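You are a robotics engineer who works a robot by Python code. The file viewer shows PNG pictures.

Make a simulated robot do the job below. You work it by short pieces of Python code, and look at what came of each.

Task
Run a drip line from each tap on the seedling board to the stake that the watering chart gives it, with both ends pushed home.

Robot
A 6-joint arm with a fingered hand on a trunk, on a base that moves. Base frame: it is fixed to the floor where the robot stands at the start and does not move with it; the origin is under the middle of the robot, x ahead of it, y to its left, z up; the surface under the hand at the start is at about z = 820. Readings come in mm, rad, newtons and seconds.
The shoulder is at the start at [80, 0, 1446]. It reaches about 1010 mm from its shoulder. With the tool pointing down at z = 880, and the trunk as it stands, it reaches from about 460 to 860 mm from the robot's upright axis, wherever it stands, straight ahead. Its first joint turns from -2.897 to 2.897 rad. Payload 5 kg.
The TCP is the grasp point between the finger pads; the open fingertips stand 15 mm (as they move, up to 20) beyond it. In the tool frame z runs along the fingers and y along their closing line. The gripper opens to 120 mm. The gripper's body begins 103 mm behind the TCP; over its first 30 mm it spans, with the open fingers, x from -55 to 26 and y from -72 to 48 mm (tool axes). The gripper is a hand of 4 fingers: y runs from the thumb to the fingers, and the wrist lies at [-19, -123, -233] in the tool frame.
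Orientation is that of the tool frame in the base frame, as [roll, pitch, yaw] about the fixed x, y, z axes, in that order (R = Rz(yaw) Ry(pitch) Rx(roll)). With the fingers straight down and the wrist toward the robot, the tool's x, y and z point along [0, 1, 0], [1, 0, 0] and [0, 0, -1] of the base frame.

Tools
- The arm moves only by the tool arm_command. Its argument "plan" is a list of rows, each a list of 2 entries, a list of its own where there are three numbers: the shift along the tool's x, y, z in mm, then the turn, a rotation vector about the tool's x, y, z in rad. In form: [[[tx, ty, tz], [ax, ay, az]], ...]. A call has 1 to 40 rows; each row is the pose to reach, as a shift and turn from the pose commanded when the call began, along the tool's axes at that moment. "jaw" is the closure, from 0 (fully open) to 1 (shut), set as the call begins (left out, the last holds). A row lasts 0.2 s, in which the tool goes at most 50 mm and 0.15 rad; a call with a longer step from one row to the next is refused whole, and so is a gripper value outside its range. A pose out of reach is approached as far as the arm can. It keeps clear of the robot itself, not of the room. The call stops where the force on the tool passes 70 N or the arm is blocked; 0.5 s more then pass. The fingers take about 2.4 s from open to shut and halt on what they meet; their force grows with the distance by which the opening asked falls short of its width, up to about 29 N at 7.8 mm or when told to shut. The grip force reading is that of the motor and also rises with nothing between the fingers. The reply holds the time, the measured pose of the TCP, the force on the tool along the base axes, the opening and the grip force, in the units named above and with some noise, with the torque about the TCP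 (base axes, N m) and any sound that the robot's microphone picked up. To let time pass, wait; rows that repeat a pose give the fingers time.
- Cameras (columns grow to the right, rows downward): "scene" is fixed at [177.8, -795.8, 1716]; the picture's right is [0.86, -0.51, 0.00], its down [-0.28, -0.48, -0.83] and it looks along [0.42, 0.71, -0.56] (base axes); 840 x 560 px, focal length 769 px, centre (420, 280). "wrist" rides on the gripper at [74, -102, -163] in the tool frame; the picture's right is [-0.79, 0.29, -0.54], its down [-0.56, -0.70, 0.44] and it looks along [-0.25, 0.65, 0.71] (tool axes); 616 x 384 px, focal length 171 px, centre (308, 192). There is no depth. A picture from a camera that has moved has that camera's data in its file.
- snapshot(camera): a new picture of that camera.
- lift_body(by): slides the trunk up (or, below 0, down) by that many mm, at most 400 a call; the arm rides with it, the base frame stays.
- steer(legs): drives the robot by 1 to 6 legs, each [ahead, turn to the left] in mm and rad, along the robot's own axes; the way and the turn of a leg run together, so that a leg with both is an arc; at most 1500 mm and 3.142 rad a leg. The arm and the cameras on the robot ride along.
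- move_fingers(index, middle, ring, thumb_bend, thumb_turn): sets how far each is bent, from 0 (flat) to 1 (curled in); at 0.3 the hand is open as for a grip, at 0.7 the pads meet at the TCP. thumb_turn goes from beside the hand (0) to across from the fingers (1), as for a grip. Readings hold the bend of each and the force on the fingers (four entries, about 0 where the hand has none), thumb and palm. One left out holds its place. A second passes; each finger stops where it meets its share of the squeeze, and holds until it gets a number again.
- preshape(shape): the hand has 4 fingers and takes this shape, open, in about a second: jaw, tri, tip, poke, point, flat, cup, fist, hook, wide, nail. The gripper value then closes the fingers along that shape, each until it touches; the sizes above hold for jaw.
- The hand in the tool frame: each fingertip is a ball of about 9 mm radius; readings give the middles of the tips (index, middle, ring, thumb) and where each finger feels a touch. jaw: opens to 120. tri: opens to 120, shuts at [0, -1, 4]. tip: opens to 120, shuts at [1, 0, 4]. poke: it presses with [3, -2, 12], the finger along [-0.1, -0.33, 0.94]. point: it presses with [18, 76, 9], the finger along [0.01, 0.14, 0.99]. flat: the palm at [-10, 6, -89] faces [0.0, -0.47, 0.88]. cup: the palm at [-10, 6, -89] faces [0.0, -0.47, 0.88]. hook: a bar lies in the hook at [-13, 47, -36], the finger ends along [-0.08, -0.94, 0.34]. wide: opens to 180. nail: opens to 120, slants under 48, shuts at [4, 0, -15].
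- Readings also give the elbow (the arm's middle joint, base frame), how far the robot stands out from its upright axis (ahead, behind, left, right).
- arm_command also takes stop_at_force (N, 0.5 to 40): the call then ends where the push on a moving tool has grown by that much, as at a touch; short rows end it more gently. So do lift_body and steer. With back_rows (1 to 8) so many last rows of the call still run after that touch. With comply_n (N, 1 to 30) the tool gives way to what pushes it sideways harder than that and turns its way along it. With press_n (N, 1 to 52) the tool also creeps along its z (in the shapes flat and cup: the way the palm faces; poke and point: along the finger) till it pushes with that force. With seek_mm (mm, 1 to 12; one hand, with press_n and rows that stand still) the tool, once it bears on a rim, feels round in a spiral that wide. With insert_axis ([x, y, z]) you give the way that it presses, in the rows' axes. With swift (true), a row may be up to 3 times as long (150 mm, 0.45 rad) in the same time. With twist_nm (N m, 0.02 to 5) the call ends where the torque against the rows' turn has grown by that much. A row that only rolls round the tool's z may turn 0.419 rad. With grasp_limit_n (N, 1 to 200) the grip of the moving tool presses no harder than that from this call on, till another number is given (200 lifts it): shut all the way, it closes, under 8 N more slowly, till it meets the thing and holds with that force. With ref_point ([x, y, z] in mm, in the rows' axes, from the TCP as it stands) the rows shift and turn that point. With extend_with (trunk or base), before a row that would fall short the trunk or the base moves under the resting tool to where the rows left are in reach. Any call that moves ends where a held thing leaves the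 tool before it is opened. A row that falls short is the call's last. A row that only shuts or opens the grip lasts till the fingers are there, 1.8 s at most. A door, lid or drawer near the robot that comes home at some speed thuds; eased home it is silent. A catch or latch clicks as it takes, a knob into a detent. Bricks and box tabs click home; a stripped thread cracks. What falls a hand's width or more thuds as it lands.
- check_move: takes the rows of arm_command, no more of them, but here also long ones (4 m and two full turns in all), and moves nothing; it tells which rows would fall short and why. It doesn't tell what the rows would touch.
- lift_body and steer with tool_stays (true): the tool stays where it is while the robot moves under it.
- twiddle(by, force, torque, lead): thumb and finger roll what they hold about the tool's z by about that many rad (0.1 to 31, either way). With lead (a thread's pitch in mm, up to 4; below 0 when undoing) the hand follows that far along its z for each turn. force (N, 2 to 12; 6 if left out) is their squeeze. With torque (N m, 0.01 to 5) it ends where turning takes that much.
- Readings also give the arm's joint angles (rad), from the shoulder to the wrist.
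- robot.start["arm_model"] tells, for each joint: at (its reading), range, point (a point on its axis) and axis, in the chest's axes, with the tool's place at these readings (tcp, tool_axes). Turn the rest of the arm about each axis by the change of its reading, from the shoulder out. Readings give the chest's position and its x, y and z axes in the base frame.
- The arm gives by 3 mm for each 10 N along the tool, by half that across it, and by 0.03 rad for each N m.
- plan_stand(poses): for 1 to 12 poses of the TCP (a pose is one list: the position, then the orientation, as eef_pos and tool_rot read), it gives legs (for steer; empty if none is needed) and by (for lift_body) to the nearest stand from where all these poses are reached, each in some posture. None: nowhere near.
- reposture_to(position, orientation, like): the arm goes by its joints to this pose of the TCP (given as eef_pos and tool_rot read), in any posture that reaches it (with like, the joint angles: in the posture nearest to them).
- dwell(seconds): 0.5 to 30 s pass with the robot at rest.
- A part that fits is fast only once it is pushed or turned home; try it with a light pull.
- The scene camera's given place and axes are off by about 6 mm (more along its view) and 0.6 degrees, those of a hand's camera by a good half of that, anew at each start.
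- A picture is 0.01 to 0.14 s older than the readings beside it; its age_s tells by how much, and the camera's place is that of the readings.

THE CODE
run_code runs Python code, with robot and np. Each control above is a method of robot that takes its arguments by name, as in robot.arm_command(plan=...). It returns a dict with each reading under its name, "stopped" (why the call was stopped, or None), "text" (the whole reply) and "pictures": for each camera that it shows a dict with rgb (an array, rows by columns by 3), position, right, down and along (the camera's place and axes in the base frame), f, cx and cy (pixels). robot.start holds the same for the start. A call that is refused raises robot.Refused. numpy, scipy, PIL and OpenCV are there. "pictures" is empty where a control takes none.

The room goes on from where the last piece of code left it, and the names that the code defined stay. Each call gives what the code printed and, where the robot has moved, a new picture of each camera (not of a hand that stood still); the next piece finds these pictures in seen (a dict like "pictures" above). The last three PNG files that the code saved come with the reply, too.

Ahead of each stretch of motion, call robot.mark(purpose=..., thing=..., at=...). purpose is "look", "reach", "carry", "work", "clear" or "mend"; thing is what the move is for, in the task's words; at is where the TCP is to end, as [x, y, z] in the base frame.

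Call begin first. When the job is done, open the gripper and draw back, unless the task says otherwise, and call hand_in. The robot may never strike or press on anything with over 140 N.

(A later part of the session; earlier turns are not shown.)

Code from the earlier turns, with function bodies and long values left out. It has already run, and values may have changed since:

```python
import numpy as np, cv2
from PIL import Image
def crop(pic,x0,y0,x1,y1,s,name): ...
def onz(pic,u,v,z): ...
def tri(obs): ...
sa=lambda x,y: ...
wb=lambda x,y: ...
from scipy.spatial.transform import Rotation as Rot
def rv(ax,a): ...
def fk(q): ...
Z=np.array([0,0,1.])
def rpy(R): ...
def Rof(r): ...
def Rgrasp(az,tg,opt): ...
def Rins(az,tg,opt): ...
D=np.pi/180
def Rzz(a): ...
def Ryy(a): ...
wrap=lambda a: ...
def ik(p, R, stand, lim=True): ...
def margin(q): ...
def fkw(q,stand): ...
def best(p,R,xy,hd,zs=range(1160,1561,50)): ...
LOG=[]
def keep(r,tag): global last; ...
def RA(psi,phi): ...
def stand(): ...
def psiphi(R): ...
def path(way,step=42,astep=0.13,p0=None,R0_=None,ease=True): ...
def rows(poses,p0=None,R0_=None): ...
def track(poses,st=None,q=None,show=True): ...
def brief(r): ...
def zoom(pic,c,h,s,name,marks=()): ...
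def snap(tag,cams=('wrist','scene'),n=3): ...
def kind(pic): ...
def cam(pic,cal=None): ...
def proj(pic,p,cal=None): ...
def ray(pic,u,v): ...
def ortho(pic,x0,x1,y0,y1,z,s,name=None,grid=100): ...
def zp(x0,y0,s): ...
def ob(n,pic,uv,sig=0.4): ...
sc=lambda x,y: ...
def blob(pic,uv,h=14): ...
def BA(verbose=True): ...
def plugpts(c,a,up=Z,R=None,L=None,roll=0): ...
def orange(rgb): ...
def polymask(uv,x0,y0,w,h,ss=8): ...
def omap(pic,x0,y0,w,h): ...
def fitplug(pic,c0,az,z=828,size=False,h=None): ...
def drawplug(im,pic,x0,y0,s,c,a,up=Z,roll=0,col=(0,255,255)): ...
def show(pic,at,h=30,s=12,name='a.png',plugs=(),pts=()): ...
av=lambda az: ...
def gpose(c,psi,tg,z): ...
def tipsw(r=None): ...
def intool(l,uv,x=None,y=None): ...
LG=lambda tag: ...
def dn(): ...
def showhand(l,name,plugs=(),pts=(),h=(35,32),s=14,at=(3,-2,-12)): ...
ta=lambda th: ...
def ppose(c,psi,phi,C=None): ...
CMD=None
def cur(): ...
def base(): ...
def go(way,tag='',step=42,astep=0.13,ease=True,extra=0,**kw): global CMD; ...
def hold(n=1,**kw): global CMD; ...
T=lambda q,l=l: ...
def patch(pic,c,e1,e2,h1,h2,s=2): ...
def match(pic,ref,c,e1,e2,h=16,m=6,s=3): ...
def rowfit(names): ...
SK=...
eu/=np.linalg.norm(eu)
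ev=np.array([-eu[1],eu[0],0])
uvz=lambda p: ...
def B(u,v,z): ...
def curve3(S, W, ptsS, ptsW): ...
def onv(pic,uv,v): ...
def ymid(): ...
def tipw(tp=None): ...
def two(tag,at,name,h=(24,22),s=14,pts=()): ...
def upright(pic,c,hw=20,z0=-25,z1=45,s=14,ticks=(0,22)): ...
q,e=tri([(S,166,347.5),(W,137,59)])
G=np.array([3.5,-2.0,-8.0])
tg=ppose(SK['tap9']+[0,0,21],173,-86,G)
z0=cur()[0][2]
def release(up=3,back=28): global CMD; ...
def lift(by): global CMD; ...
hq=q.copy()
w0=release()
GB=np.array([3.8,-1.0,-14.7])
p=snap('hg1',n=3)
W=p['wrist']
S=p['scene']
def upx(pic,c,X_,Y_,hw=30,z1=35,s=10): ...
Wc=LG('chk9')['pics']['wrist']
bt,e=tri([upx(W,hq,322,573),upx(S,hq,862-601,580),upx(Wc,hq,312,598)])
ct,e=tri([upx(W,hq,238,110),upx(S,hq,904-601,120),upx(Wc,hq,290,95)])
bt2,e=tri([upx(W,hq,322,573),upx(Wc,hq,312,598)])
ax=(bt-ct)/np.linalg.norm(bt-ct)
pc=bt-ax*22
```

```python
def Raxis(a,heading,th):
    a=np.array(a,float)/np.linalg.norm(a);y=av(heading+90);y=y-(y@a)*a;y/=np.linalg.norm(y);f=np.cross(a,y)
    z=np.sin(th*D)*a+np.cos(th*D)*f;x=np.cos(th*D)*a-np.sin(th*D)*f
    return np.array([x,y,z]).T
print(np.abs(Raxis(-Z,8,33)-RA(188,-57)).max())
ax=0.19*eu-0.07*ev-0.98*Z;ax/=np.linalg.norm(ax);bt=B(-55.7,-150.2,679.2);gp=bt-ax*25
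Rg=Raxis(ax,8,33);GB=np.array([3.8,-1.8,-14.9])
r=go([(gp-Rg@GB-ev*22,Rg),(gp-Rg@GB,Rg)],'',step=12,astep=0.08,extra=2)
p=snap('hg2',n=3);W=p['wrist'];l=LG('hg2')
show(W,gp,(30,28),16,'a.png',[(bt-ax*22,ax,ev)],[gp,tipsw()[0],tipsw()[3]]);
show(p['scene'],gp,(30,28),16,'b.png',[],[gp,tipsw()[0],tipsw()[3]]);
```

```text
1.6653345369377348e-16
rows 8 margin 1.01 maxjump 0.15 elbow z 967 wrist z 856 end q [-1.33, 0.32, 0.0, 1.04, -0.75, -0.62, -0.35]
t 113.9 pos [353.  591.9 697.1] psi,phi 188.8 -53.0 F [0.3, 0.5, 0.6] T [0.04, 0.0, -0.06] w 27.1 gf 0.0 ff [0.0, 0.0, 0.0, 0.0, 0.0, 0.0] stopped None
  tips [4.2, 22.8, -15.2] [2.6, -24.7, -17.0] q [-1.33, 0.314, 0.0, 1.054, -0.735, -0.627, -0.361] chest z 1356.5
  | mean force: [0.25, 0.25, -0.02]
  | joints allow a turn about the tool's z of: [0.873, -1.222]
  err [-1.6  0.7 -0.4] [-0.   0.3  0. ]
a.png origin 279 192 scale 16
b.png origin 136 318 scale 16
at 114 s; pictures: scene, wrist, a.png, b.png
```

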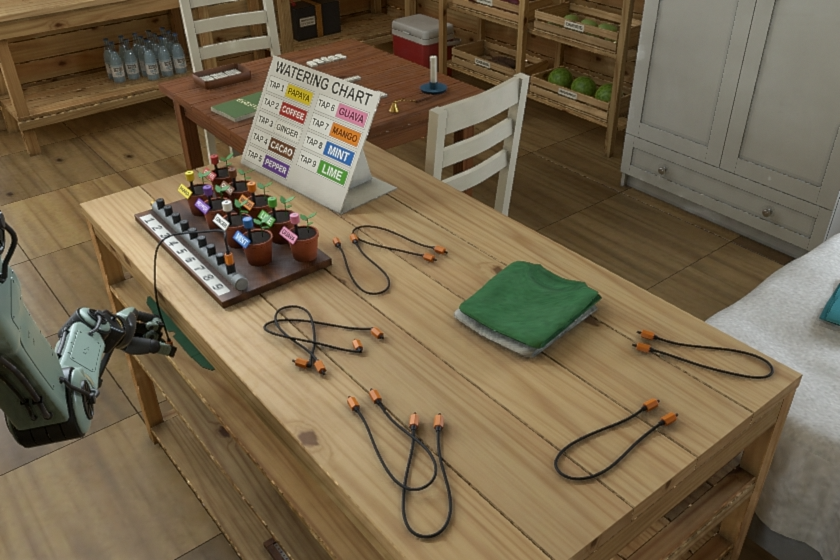

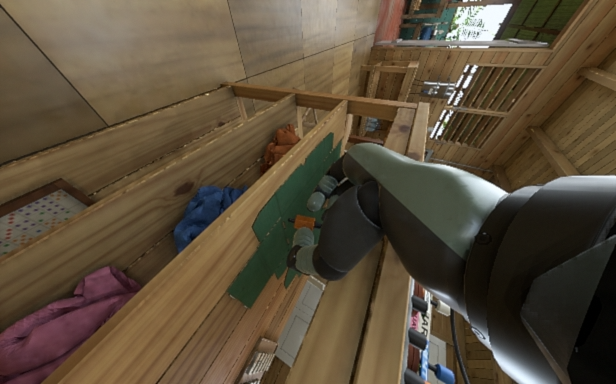

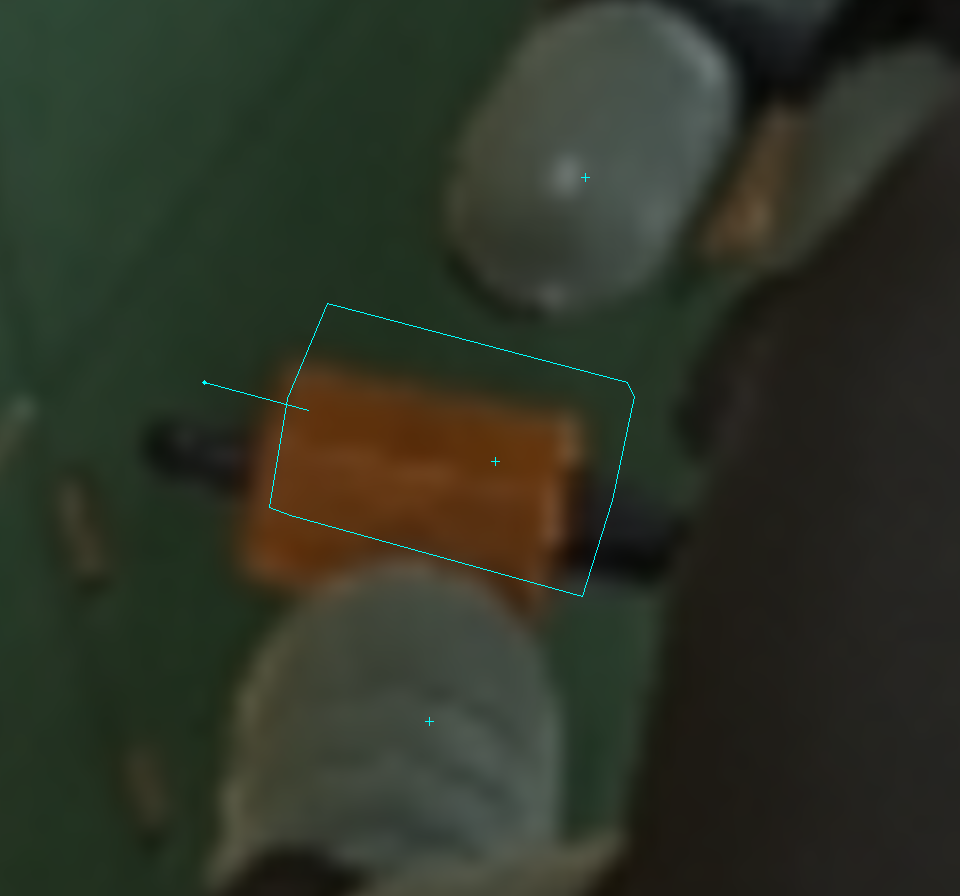

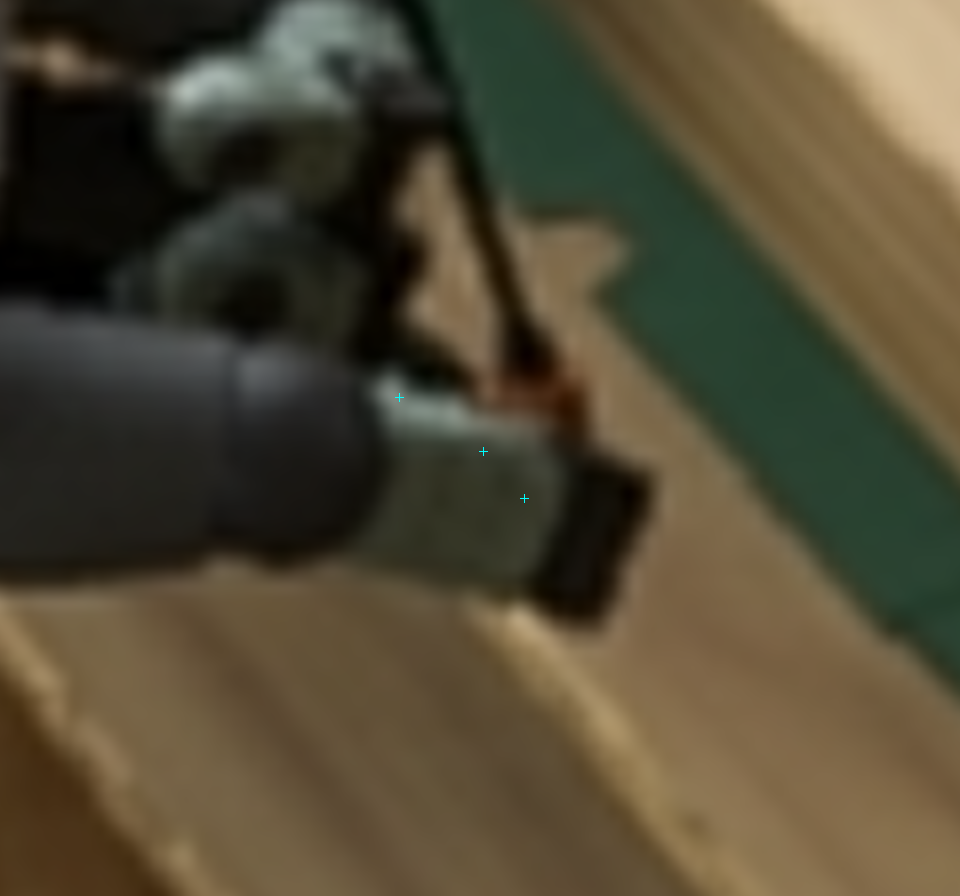

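```python
Rg=Raxis(ax,8,24)
r=go([(gp-Rg@GB+ev*1.5,Rg)],'',step=12,astep=0.05,extra=3)
p=snap('hg3',n=3);W=p['wrist'];l=LG('hg3')
PLn,BL=24.0,10.0
a_=show(W,gp,(26,24),14,None,[(bt-ax*22,ax,ev)],[gp,tipsw()[0],tipsw()[3]]);
b_=show(p['scene'],gp,(26,24),14,None,[(bt-ax*22,ax,ev)],[gp,tipsw()[0],tipsw()[3]]);
Image.fromarray(np.hstack([a_,b_])).save('a.png')
```

```text
rows 8 margin 0.94 maxjump 0.09 elbow z 981 wrist z 848 end q [-1.37, 0.31, 0.0, 0.97, -1.08, -0.57, -0.12]
t 115.7 pos [355.  591.5 698.6] psi,phi 188.4 -62.3 F [0.3, -0.1, -0.9] T [0.02, -0.01, -0.05] w 27.1 gf 0.1 ff [0.0, 0.1, 0.0, 0.0, 0.0, 0.0] stopped None
  tips [4.2, 22.8, -15.2] [2.6, -24.7, -17.0] q [-1.37, 0.311, 0.0, 0.976, -1.075, -0.581, -0.117] chest z 1356.5
  | mean force: [0.11, 0.17, -0.24]
  | joints allow a turn about the tool's z of: [0.0, -1.222]
  err [-1.7 -0.5 -1.1] [0.3 0.1 0.1]
at 116 s; pictures: scene, wrist, a.png
```

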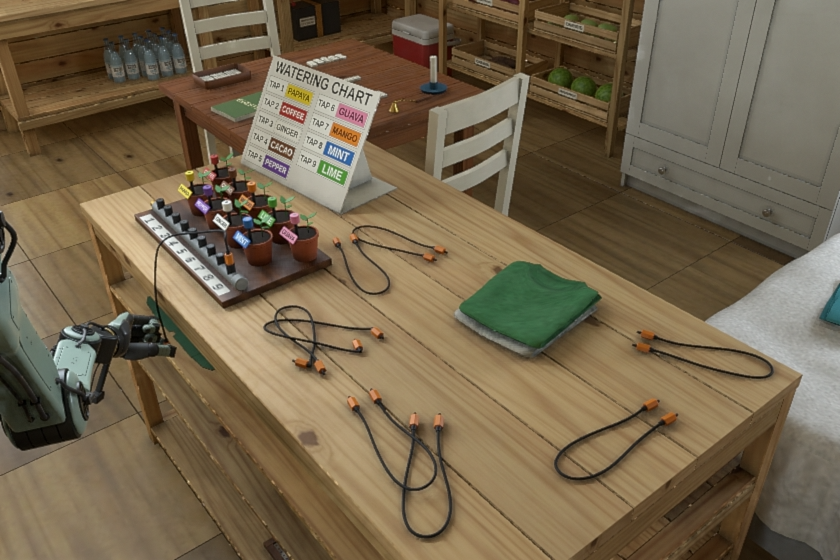

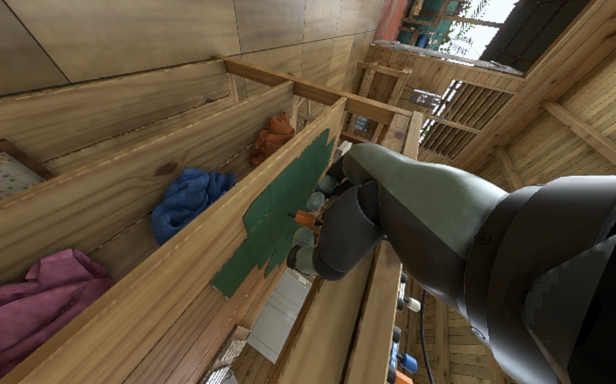

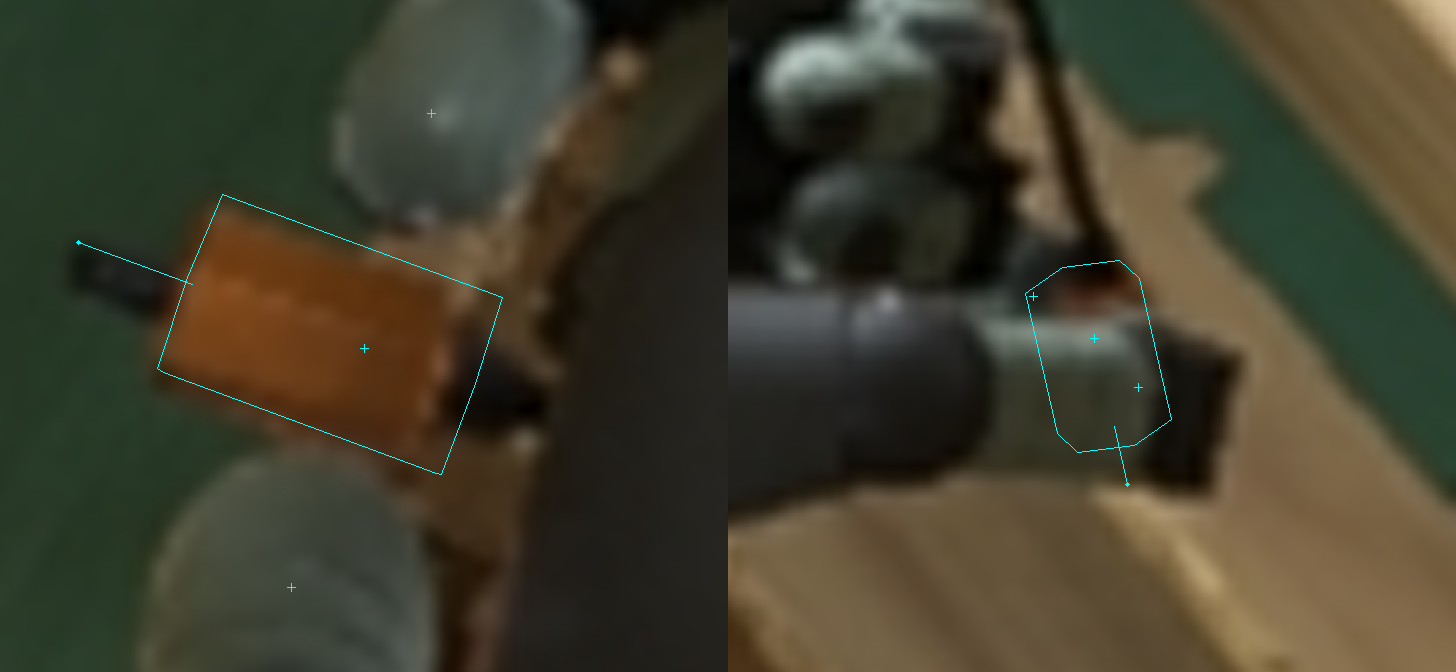

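```python
r=go([(CMD[0]+ev*1.5,Rg)],'',extra=0)
r=hold(2,jaw=1.0,grasp_limit_n=6)
p=snap('hg4',('wrist',),n=3);a_=showhand(LG('hg4'),None,[(np.array([3.8,-2.5,-14.7])+3*ta(24),ta(24))],h=(26,24))
r=hold(4,jaw=1.0,grasp_limit_n=200)
p=snap('hg5',('wrist',),n=3);b_=showhand(LG('hg5'),None,[(np.array([3.8,-2.5,-14.7])+3*ta(24),ta(24))],h=(26,24))
Image.fromarray(np.hstack([a_,b_])).save('a.png')
```

```text
rows 1 margin 0.93 maxjump 0.01 elbow z 981 wrist z 848 end q [-1.36, 0.31, 0.0, 0.97, -1.08, -0.57, -0.12]
t 116.2 pos [356.1 592.3 700.1] psi,phi 188.4 -62.3 F [0.9, 0.8, 0.2] T [-0.02, 0.01, 0.0] w 27.1 gf 0.0 ff [0.0, 0.1, 0.1, 0.0, 0.0, 0.0] stopped None
  tips [4.2, 22.8, -15.2] [2.6, -24.7, -17.0] q [-1.367, 0.314, 0.0, 0.972, -1.077, -0.578, -0.117] chest z 1356.5
  | joints allow a turn about the tool's z of: [0.0, -1.222]
  err [-2.1  0.1  0.4] [0.3 0.1 0.1]
t 117.7 pos [356.  592.2 700. ] psi,phi 188.4 -62.3 F [0.3, -0.6, -0.2] T [0.01, 0.05, 0.02] w 9.8 gf 6.3 ff [4.0, 0.0, 0.0, 0.1, 3.7, 0.0] stopped None
  tips [5.8, 12.5, -15.1] [2.5, -17.4, -16.7] q [-1.367, 0.314, 0.0, 0.972, -1.077, -0.578, -0.117] chest z 1356.5
  | mean force: [-0.01, -0.2, 0.03]
  | touch: [[3.6, 4.6, -13.7], -, -, [5.2, -10.0, -13.1]]
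  | joints allow a turn about the tool's z of: [0.0, -1.222]
t 118.7 pos [356.  592.2 700. ] psi,phi 188.4 -62.3 F [-0.1, 0.8, 0.8] T [0.02, -0.01, 0.02] w 5.5 gf 29.3 ff [25.5, 0.0, 0.0, 0.0, 25.2, 0.0] stopped None
  tips [5.2, 10.0, -15.6] [2.8, -16.7, -15.8] q [-1.367, 0.314, 0.0, 0.972, -1.077, -0.578, -0.117] chest z 1356.5
  | mean force: [-0.44, -0.3, -0.16]
  | touch: [[3.9, 4.1, -11.9], -, -, [5.1, -9.8, -10.9]]
  | joints allow a turn about the tool's z of: [0.0, -1.222]
at 119 s; pictures: scene, wrist, a.png
```

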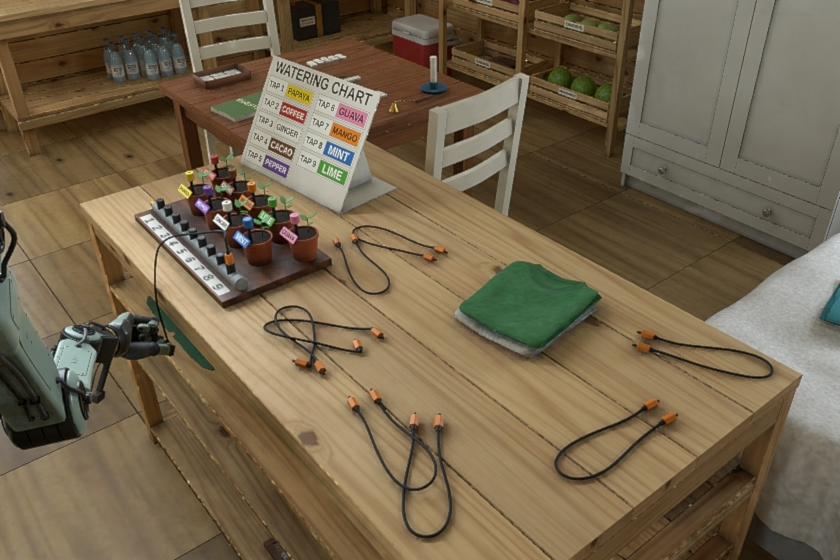

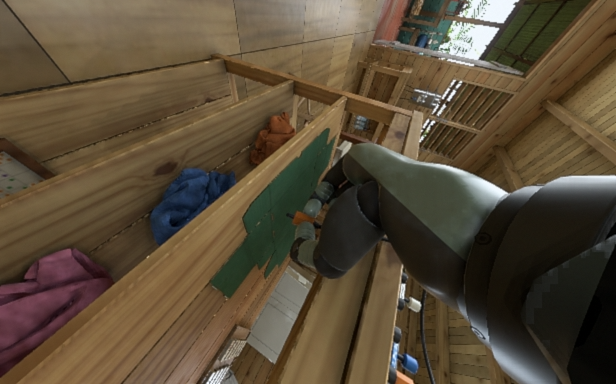

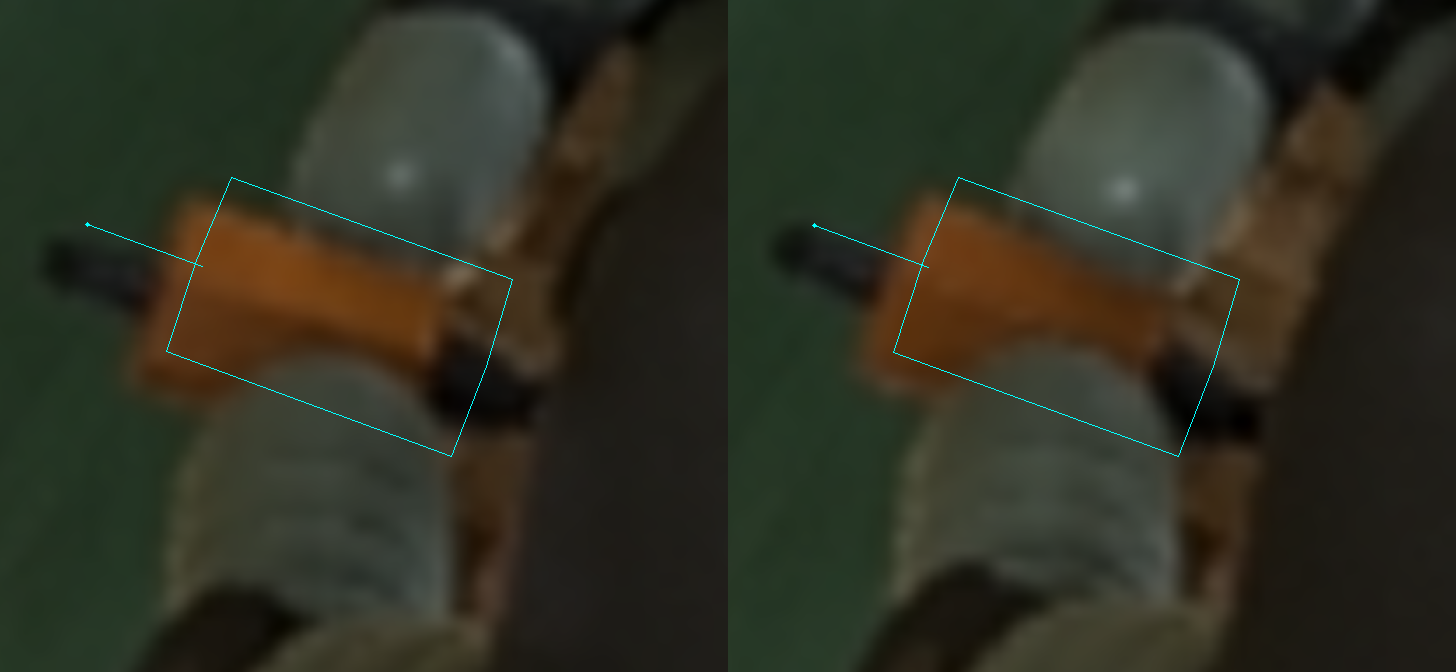

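```python
def handview(l,y=None,name=None,s=16,x0=-25,x1=45,z0=-35,z1=15,gain=None):
    if y is None: y=(l['tips'][0][1]+l['tips'][3][1])/2+0.5
    W_=l['pics']['wrist'];c=l['pos']+l['R']@[(x0+x1)/2,y,(z0+z1)/2]
    im=patch(W_,c,l['R'][:,0],l['R'][:,2],(x1-x0)/2,(z1-z0)/2,s).astype(float)
    im=np.ascontiguousarray((255*(im/max(np.percentile(im,99),1)).clip(0,1)**0.75).astype(np.uint8))
    for x in range(x0,x1+1,5):
        for z in range(z0,z1+1,5): cv2.circle(im,((x-x0)*s,(z-z0)*s),2 if x%10==0 and z%10==0 else 1,(0,255,255),-1)
        if x%10==0: cv2.putText(im,str(x),((x-x0)*s-8,14),0,0.5,(255,255,0),1)
    for z in range(z0,z1+1,5):
        if z%10==0: cv2.putText(im,str(z),(2,(z-z0)*s+4),0,0.5,(255,255,0),1)
    if name: Image.fromarray(im).save(name);print('hand view y',round(y,1),'x=X/%d+%d z=Y/%d+%d'%(s,x0,s,z0))
    return im
handview(LG('hg5'),name='a.png')
GP=np.array([6,-2.8,-11.])
robot.mark(purpose='carry',thing='drip line to the lime stake',at=list(SK['lime']+[0,0,30]))
w=[ppose(B(-70,-175,790),186,-64,GP),ppose(B(-100,-170,900),178,-66,GP),ppose(B(-115,-110,1000),172,-68,GP)]
w2=[ppose(B(-100,40,1030),170,-68,GP),ppose(SK['lime']+[0,0,60],170,-68,GP),ppose(SK['lime']+[0,0,15],170,-68,GP)]
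track(path(w+w2,30,0.1,*base()))
r=go(w,'',step=30,astep=0.1)
p=snap('up1',n=1);handview(LG('up1'),name='b.png');
```

```text
hand view y -2.8 x=X/16+-25 z=Y/16+-35
rows 23 margin 0.69 maxjump 0.12 elbow z 966 wrist z 857 end q [-1.03, 0.83, 0.0, 0.72, -1.03, -0.59, -0.21]
rows 13 margin 0.91 maxjump 0.11 elbow z 966 wrist z 856 end q [-1.43, 0.51, 0.0, 1.43, -0.98, -1.1, -0.39]
t 121.8 pos [ 382.8  649.2 1000.6] psi,phi 172.0 -68.1 F [0.6, 0.6, 0.5] T [-0.01, 0.0, -0.02] w 5.1 gf 28.9 ff [25.3, 0.0, 0.1, 0.0, 24.9, 0.1] stopped None
  tips [5.2, 10.0, -15.6] [2.8, -16.7, -15.8] q [-1.431, 0.506, 0.0, 1.438, -0.979, -1.103, -0.391] chest z 1356.5
  | touch: [[3.9, 4.2, -12.2], -, -, [6.3, -10.1, -10.7]]
  | joints allow a turn about the tool's z of: [1.396, -1.745]
  err [-1.1  0.4 -0.8] [ 0.1 -0.1 -0.2]
hand view y -2.8 x=X/16+-25 z=Y/16+-35
at 122 s; pictures: scene, wrist, a.png, b.png
```

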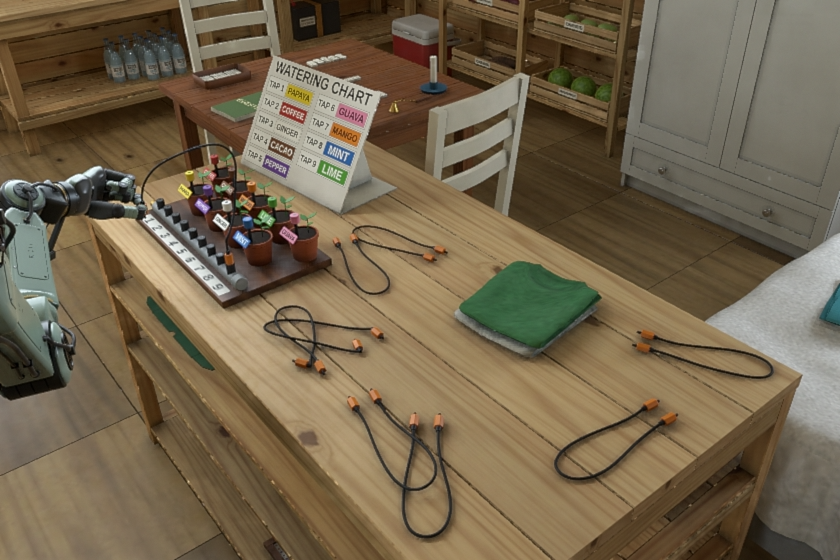

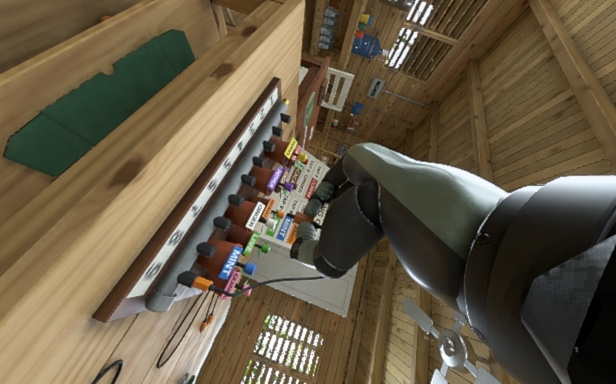

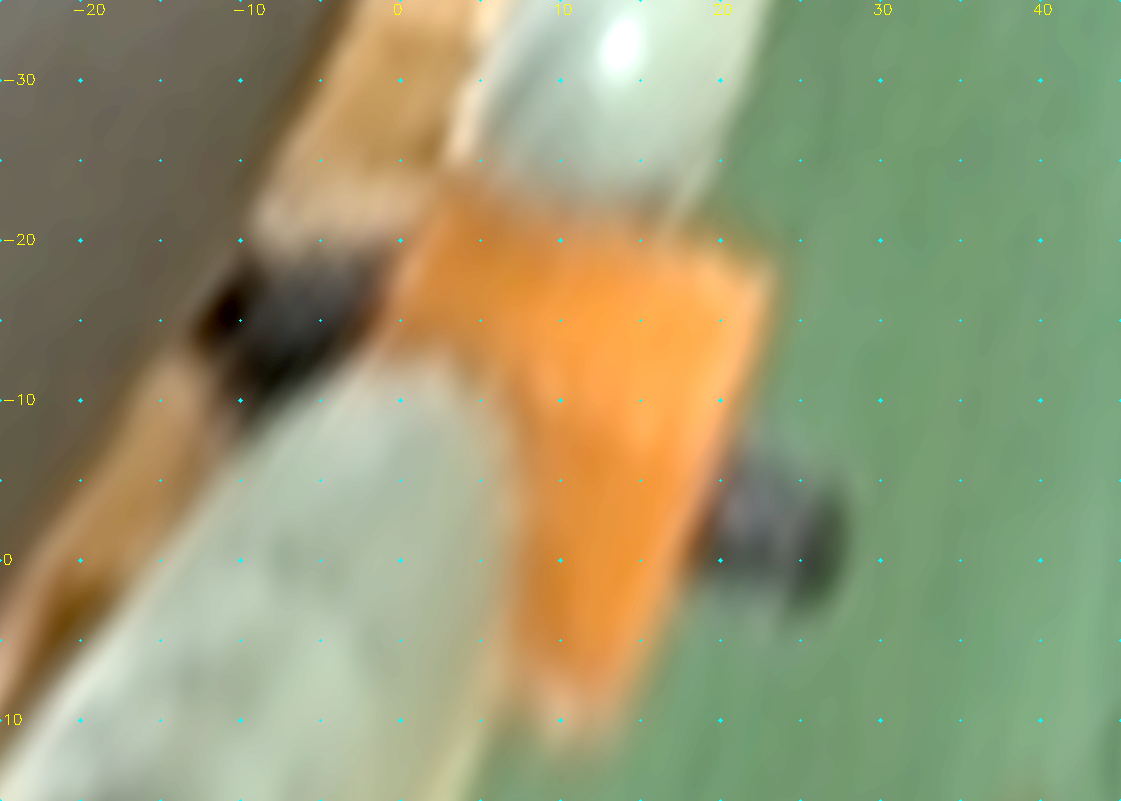

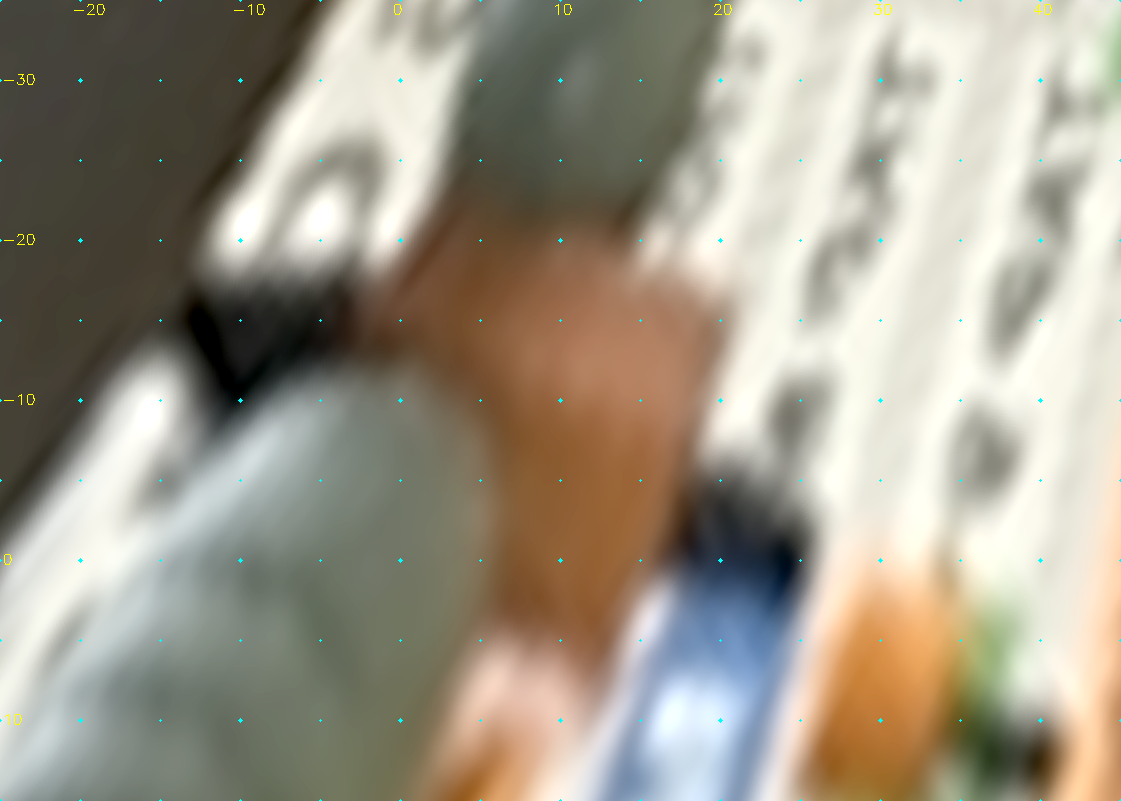

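```python
_l=LG('hg5');_W=_l['pics']['wrist']
_Ls=[LG(t_) for t_ in('hg5','hg3','re9','in9d','heap','n4')]
RCT=Rot.from_matrix([l_['R'].T@np.array([l_['pics']['wrist'][k] for k in('right','down','along')]).T for l_ in _Ls]).mean().as_matrix()
PCT=np.mean([l_['R'].T@(np.array(l_['pics']['wrist']['position'])-l_['pos']) for l_ in _Ls],0);print(np.round(RCT.T,3).tolist(),PCT)
def toolof(pic):
    Rc=Rot.from_matrix(np.array([pic[k] for k in('right','down','along')]).T).as_matrix();R=Rc@RCT.T
    return np.array(pic['position'])-R@PCT,R
_snap=snap
def snap(tag,cams=('wrist','scene'),n=3):
    pics=_snap(tag,cams,n)
    if 'wrist' in pics:
        LOG[-1]['pos'],LOG[-1]['R']=toolof(pics['wrist'])
        last['eef_pos']=list(LOG[-1]['pos']);last['tool_rot']=list(rpy(LOG[-1]['R']))
    return pics
tipT=np.array([27.5,-2.8,-0.5])
r=go([ppose(B(-100,40,1030),170,-69,GP),ppose(SK['lime']+[0,0,35],170,-69,tipT),ppose(SK['lime']+[0,0,8],170,-69,tipT)],'',step=28,astep=0.1,extra=2)
p=snap('ablime',n=3);handview(LG('ablime'),name='a.png',x1=60,z1=25,s=13)
print(uvz(tipw())-uvz(SK['lime']))
Image.fromarray(np.hstack([upright(p['wrist'],SK['lime'],ticks=(0,)),upright(p['scene'],SK['lime'],ticks=(0,))])).save('b.png')
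```

```text
[[-0.789, 0.288, -0.542], [-0.56, -0.7, 0.443], [-0.252, 0.654, 0.714]] [  72.9 -102.2 -163.3]
rows 14 margin 0.75 maxjump 0.11 elbow z 1023 wrist z 1080 end q [-1.04, 0.82, 0.0, 0.79, -1.0, -0.62, -0.28]
t 124.9 pos [645.  656.1 977.4] psi,phi 169.7 -69.0 F [0.1, 0.8, 0.3] T [-0.02, 0.02, -0.02] w 4.8 gf 29.2 ff [27.1, 0.0, 0.1, 0.1, 26.9, 0.0] stopped None
  tips [5.2, 10.0, -15.6] [2.8, -15.8, -16.0] q [-1.038, 0.812, 0.0, 0.805, -0.986, -0.627, -0.29] chest z 1356.5
  | mean force: [-0.22, -0.13, -0.95]
  | touch: [[5.0, 5.1, -13.3], -, -, [6.1, -9.3, -10.6]]
  | joints allow a turn about the tool's z of: [0.175, -0.698]
  err [-2.2  0.  -0.5] [0.3 0.  0. ]
hand view y -2.4 x=X/13+-25 z=Y/13+-35
[ 0.8 -2.2  6.9]
at 125 s; pictures: scene, wrist, a.png, b.png
```

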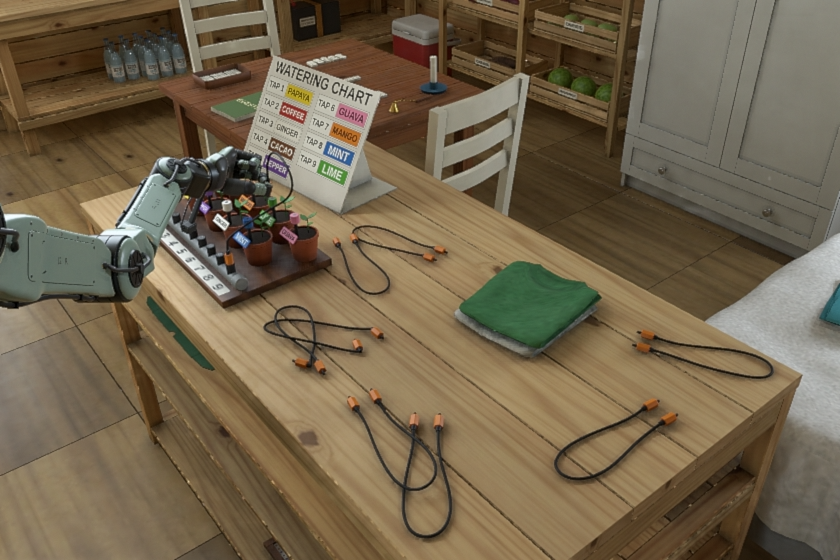

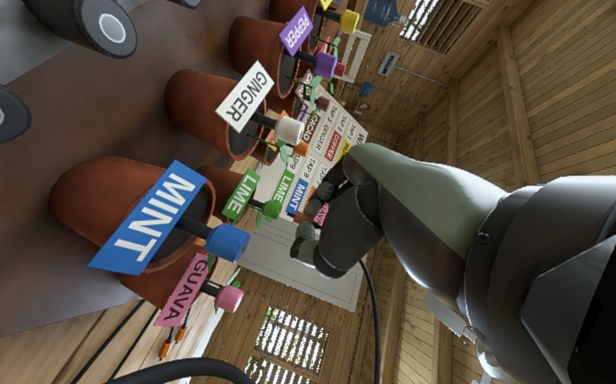

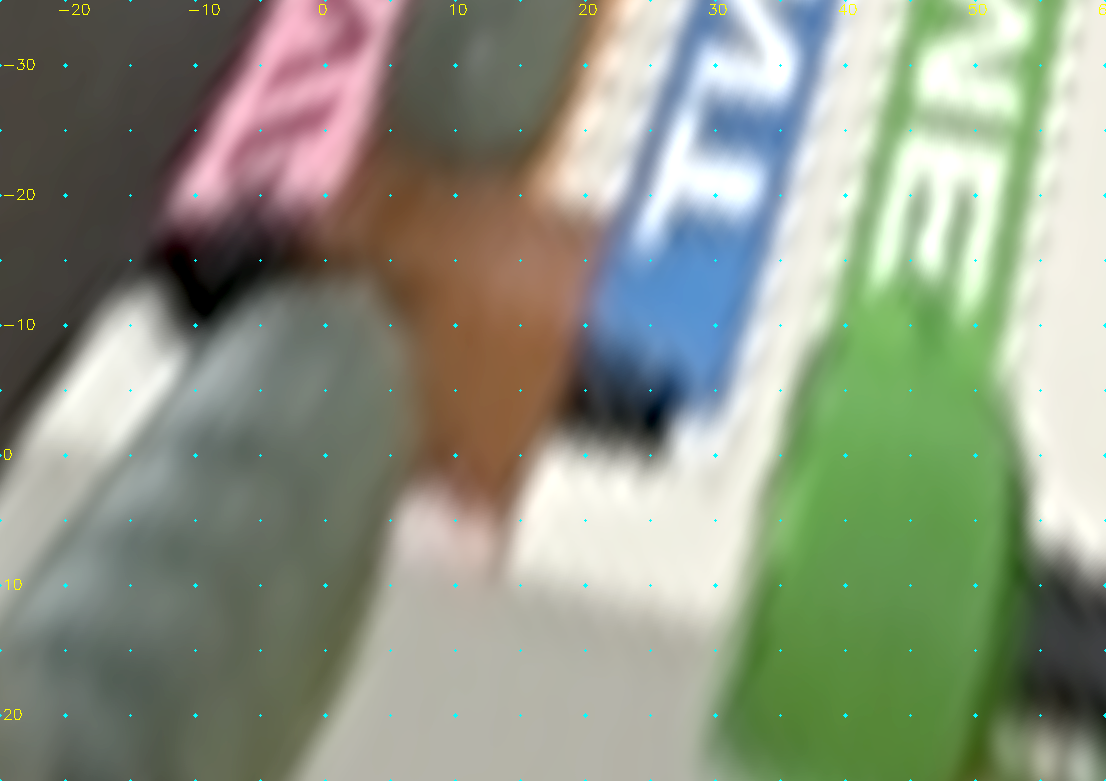

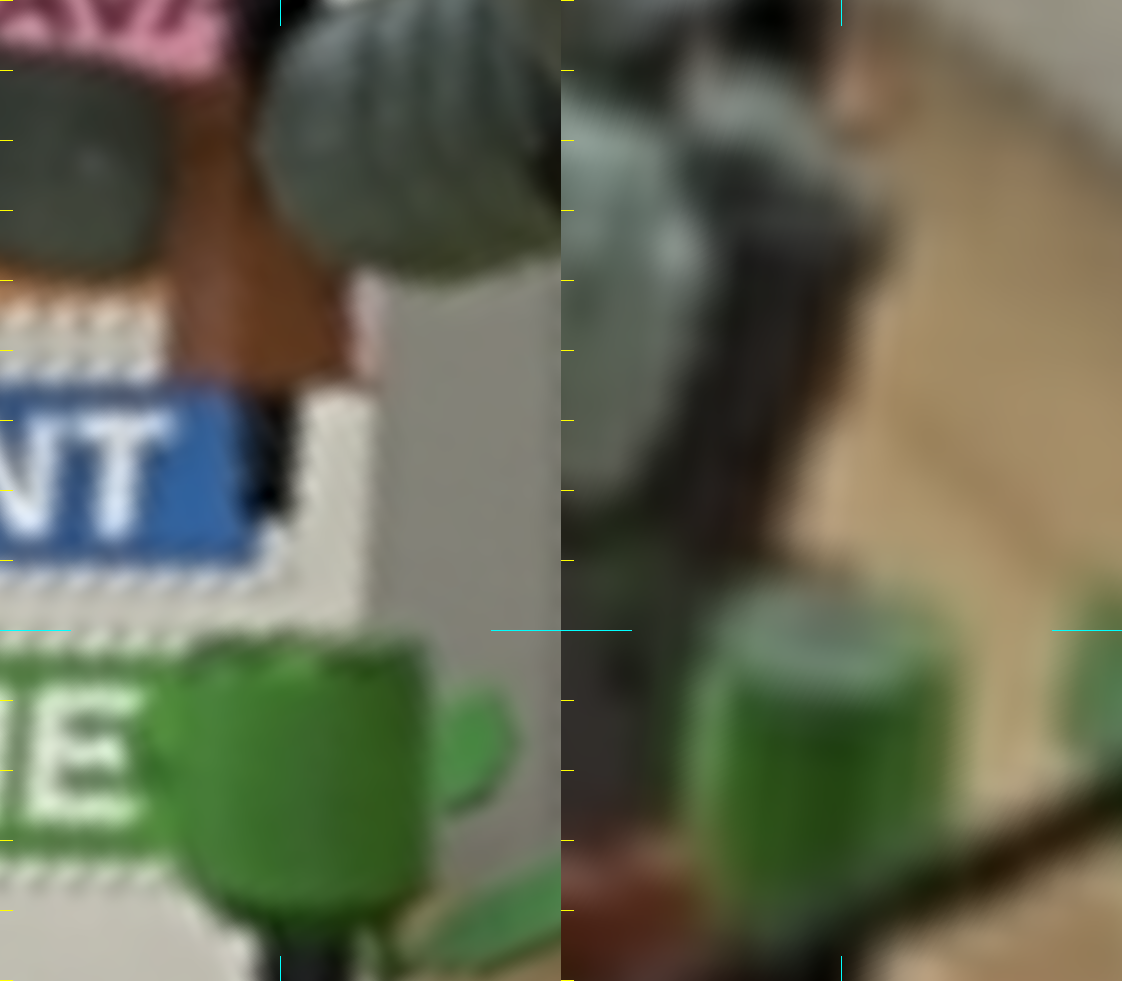

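```python
def viewe(pic,c):
    o,_=cam(pic);d=np.array(c)-o;d[2]=0;d/=np.linalg.norm(d);return np.array([d[1],-d[0],0]),d
def align(sock,Xs,Xb,Yb,tag,y=None,hw=20,z1=45,s=14):
    """Xs: socket's middle, (Xb,Yb): barb tip, in the upright wrist view"""
    global tipT
    l=LG(tag);W_=l['pics']['wrist'];e,d=viewe(W_,SK[sock])
    y=(l['tips'][0][1]+l['tips'][3][1])/2+0.5 if y is None else y
    tipT=intool(l,upx(W_,SK[sock],Xb,Yb,hw,z1,s)[1:],y=y)
    goal=SK[sock]+e*(Xs/s-hw);dl=goal-(l['pos']+l['R']@tipT)
    print('tip in hand',tipT,'shift',dl,'across %.1f along %.1f'%(dl@e,dl@d));return dl
def enter(sock,dl,f=4):
    p0,Rc=base();h=dl*[1,1,0]
    robot.mark(purpose='work',thing='drip line into '+sock,at=[float(v) for v in p0+dl-10*Z])
    r=go([(p0+h+Z*(dl[2]+2.5),Rc),(p0+h+Z*(dl[2]-8),Rc)],'',step=3,stop_at_force=f,ease=False)
    print('tip rel',uvz(tipw())-uvz(SK[sock]));return r
def look(sock,tag,name='a.png'):
    p=snap(tag,n=3)
    Image.fromarray(np.hstack([upright(p['wrist'],SK[sock],ticks=(0,)),upright(p['scene'],SK[sock],ticks=(0,))])).save(name);return p
dl=align('lime',305,268,517,'ablime')
r=enter('lime',dl)
p=look('lime','inlime')
```

```text
tip in hand [26.7 -2.4 -2.4] shift [ 4.1 -1.2 -8.3] across 2.6 along 3.4
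rows 6 margin 0.68 maxjump 0.03 elbow z 1107 wrist z 1063 end q [-1.03, 0.83, 0.0, 0.72, -1.07, -0.58, -0.19]
t 126.8 pos [649.3 654.8 966.5] psi,phi 169.9 -68.9 F [-0.4, -0.5, -0.8] T [0.02, 0.05, 0.01] w 4.8 gf 29.0 ff [26.8, 0.0, 0.0, 0.0, 27.0, 0.0] stopped stopped in row 6: the force on the tool changed by as much as was asked; the commanded pose now lies on the row's line, as far along as the tool got
  tips [5.2, 10.0, -15.6] [2.8, -15.8, -16.0] q [-1.031, 0.822, 0.0, 0.747, -1.031, -0.597, -0.232] chest z 1356.4
  | touch: [[3.8, 5.1, -12.0], -, -, [5.4, -8.1, -11.8]]
  | joints allow a turn about the tool's z of: [0.175, -0.698]
  | stopped in row 6: the force on the tool changed by as much as was asked; the commanded pose now lies on the row's line, as far along as the tool got
tip rel [ 0.7  0.6 -2. ]
at 127 s; pictures: scene, wrist, a.png
```

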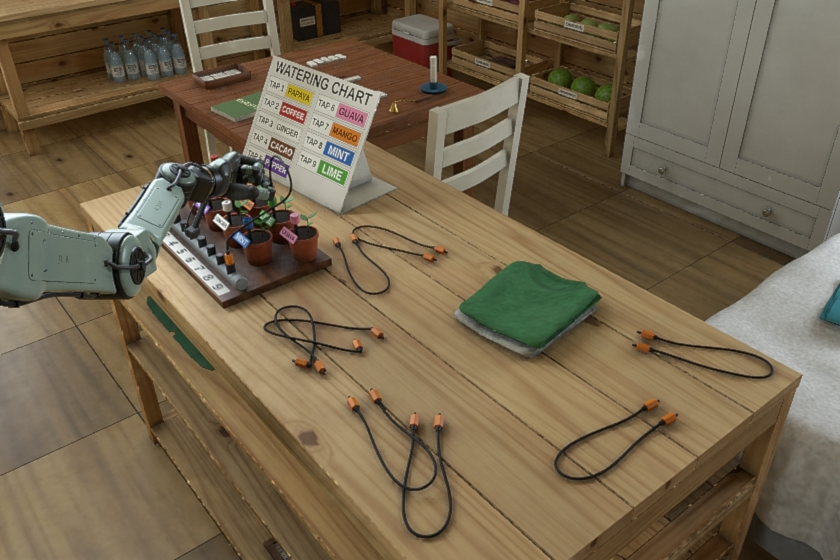

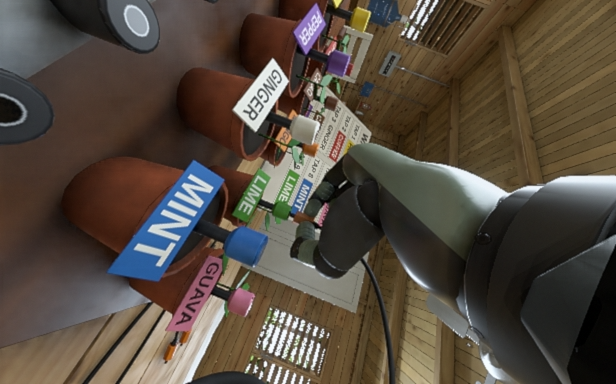

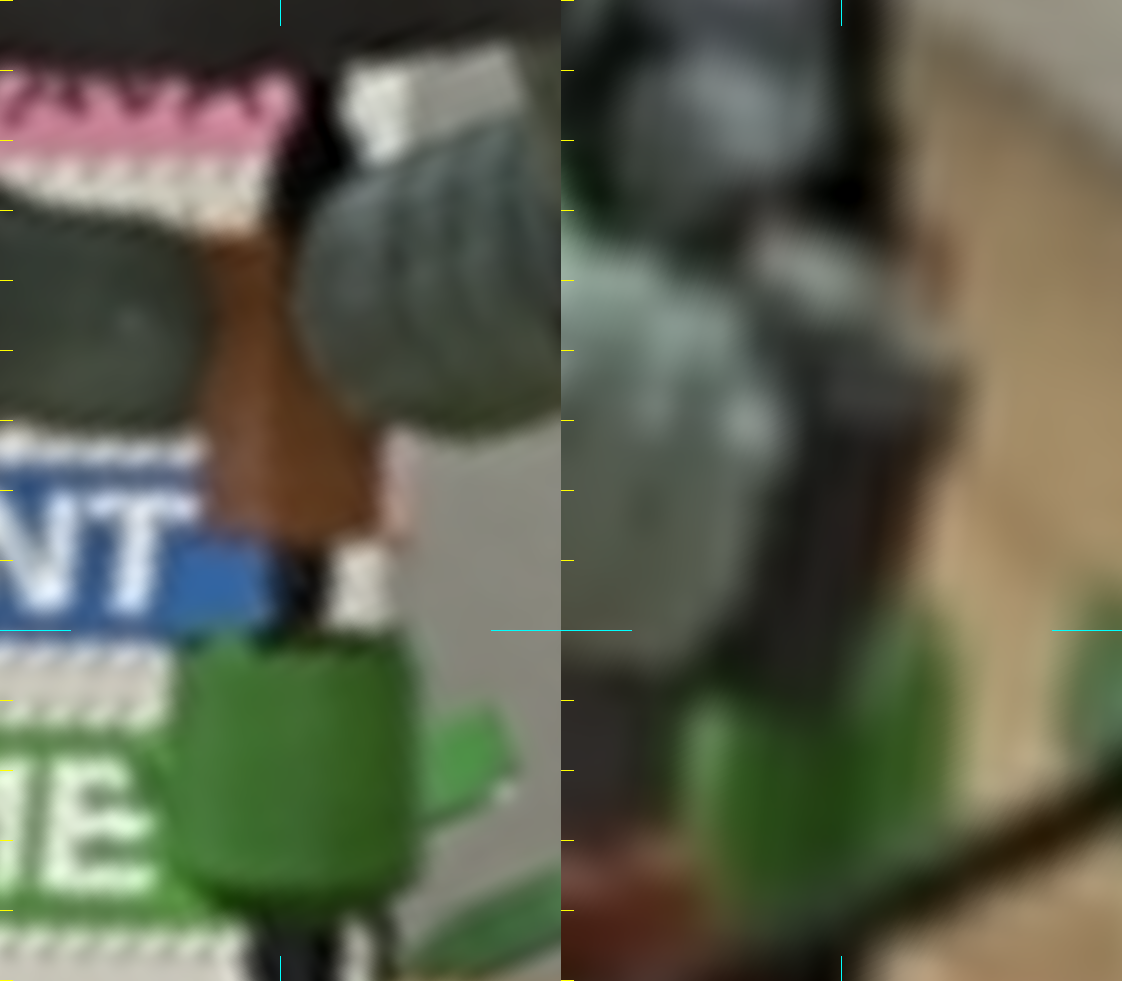

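```python
r=hold(6,press_n=18,seek_mm=3,insert_axis=dn());print('tip rel',uvz(tipw())-uvz(SK['lime']))
p=look('lime','inlime2')
```

```text
t 135.4 pos [648.7 655.8 956.5] psi,phi 171.0 -62.4 F [-0.9, -2.8, 4.1] T [0.02, -0.02, -0.04] w 3.5 gf 28.7 ff [26.9, 0.0, 0.0, 0.1, 30.7, 0.1] stopped stopped in row 6: it sank and bears again, or is held from two sides; the commanded pose is now the measured one
  tips [5.6, 10.0, -14.3] [0.1, -15.0, -16.4] q [-1.014, 0.855, 0.0, 0.738, -0.796, -0.634, -0.412] chest z 1355.1
  | mean force: [0.61, -0.32, 8.32]
  | touch: [[6.8, 5.6, -8.3], -, -, [3.9, -9.0, -8.4]]
  | joints allow a turn about the tool's z of: [0.175, -0.524]
  | the tool went since the first touch: [-0.6, 1.5, -7.2]
  | stopped in row 6: it sank and bears again, or is held from two sides; the commanded pose is now the measured one
tip rel [ -0.1  -2.7 -10.4]
at 135 s; pictures: scene, wrist, a.png
```

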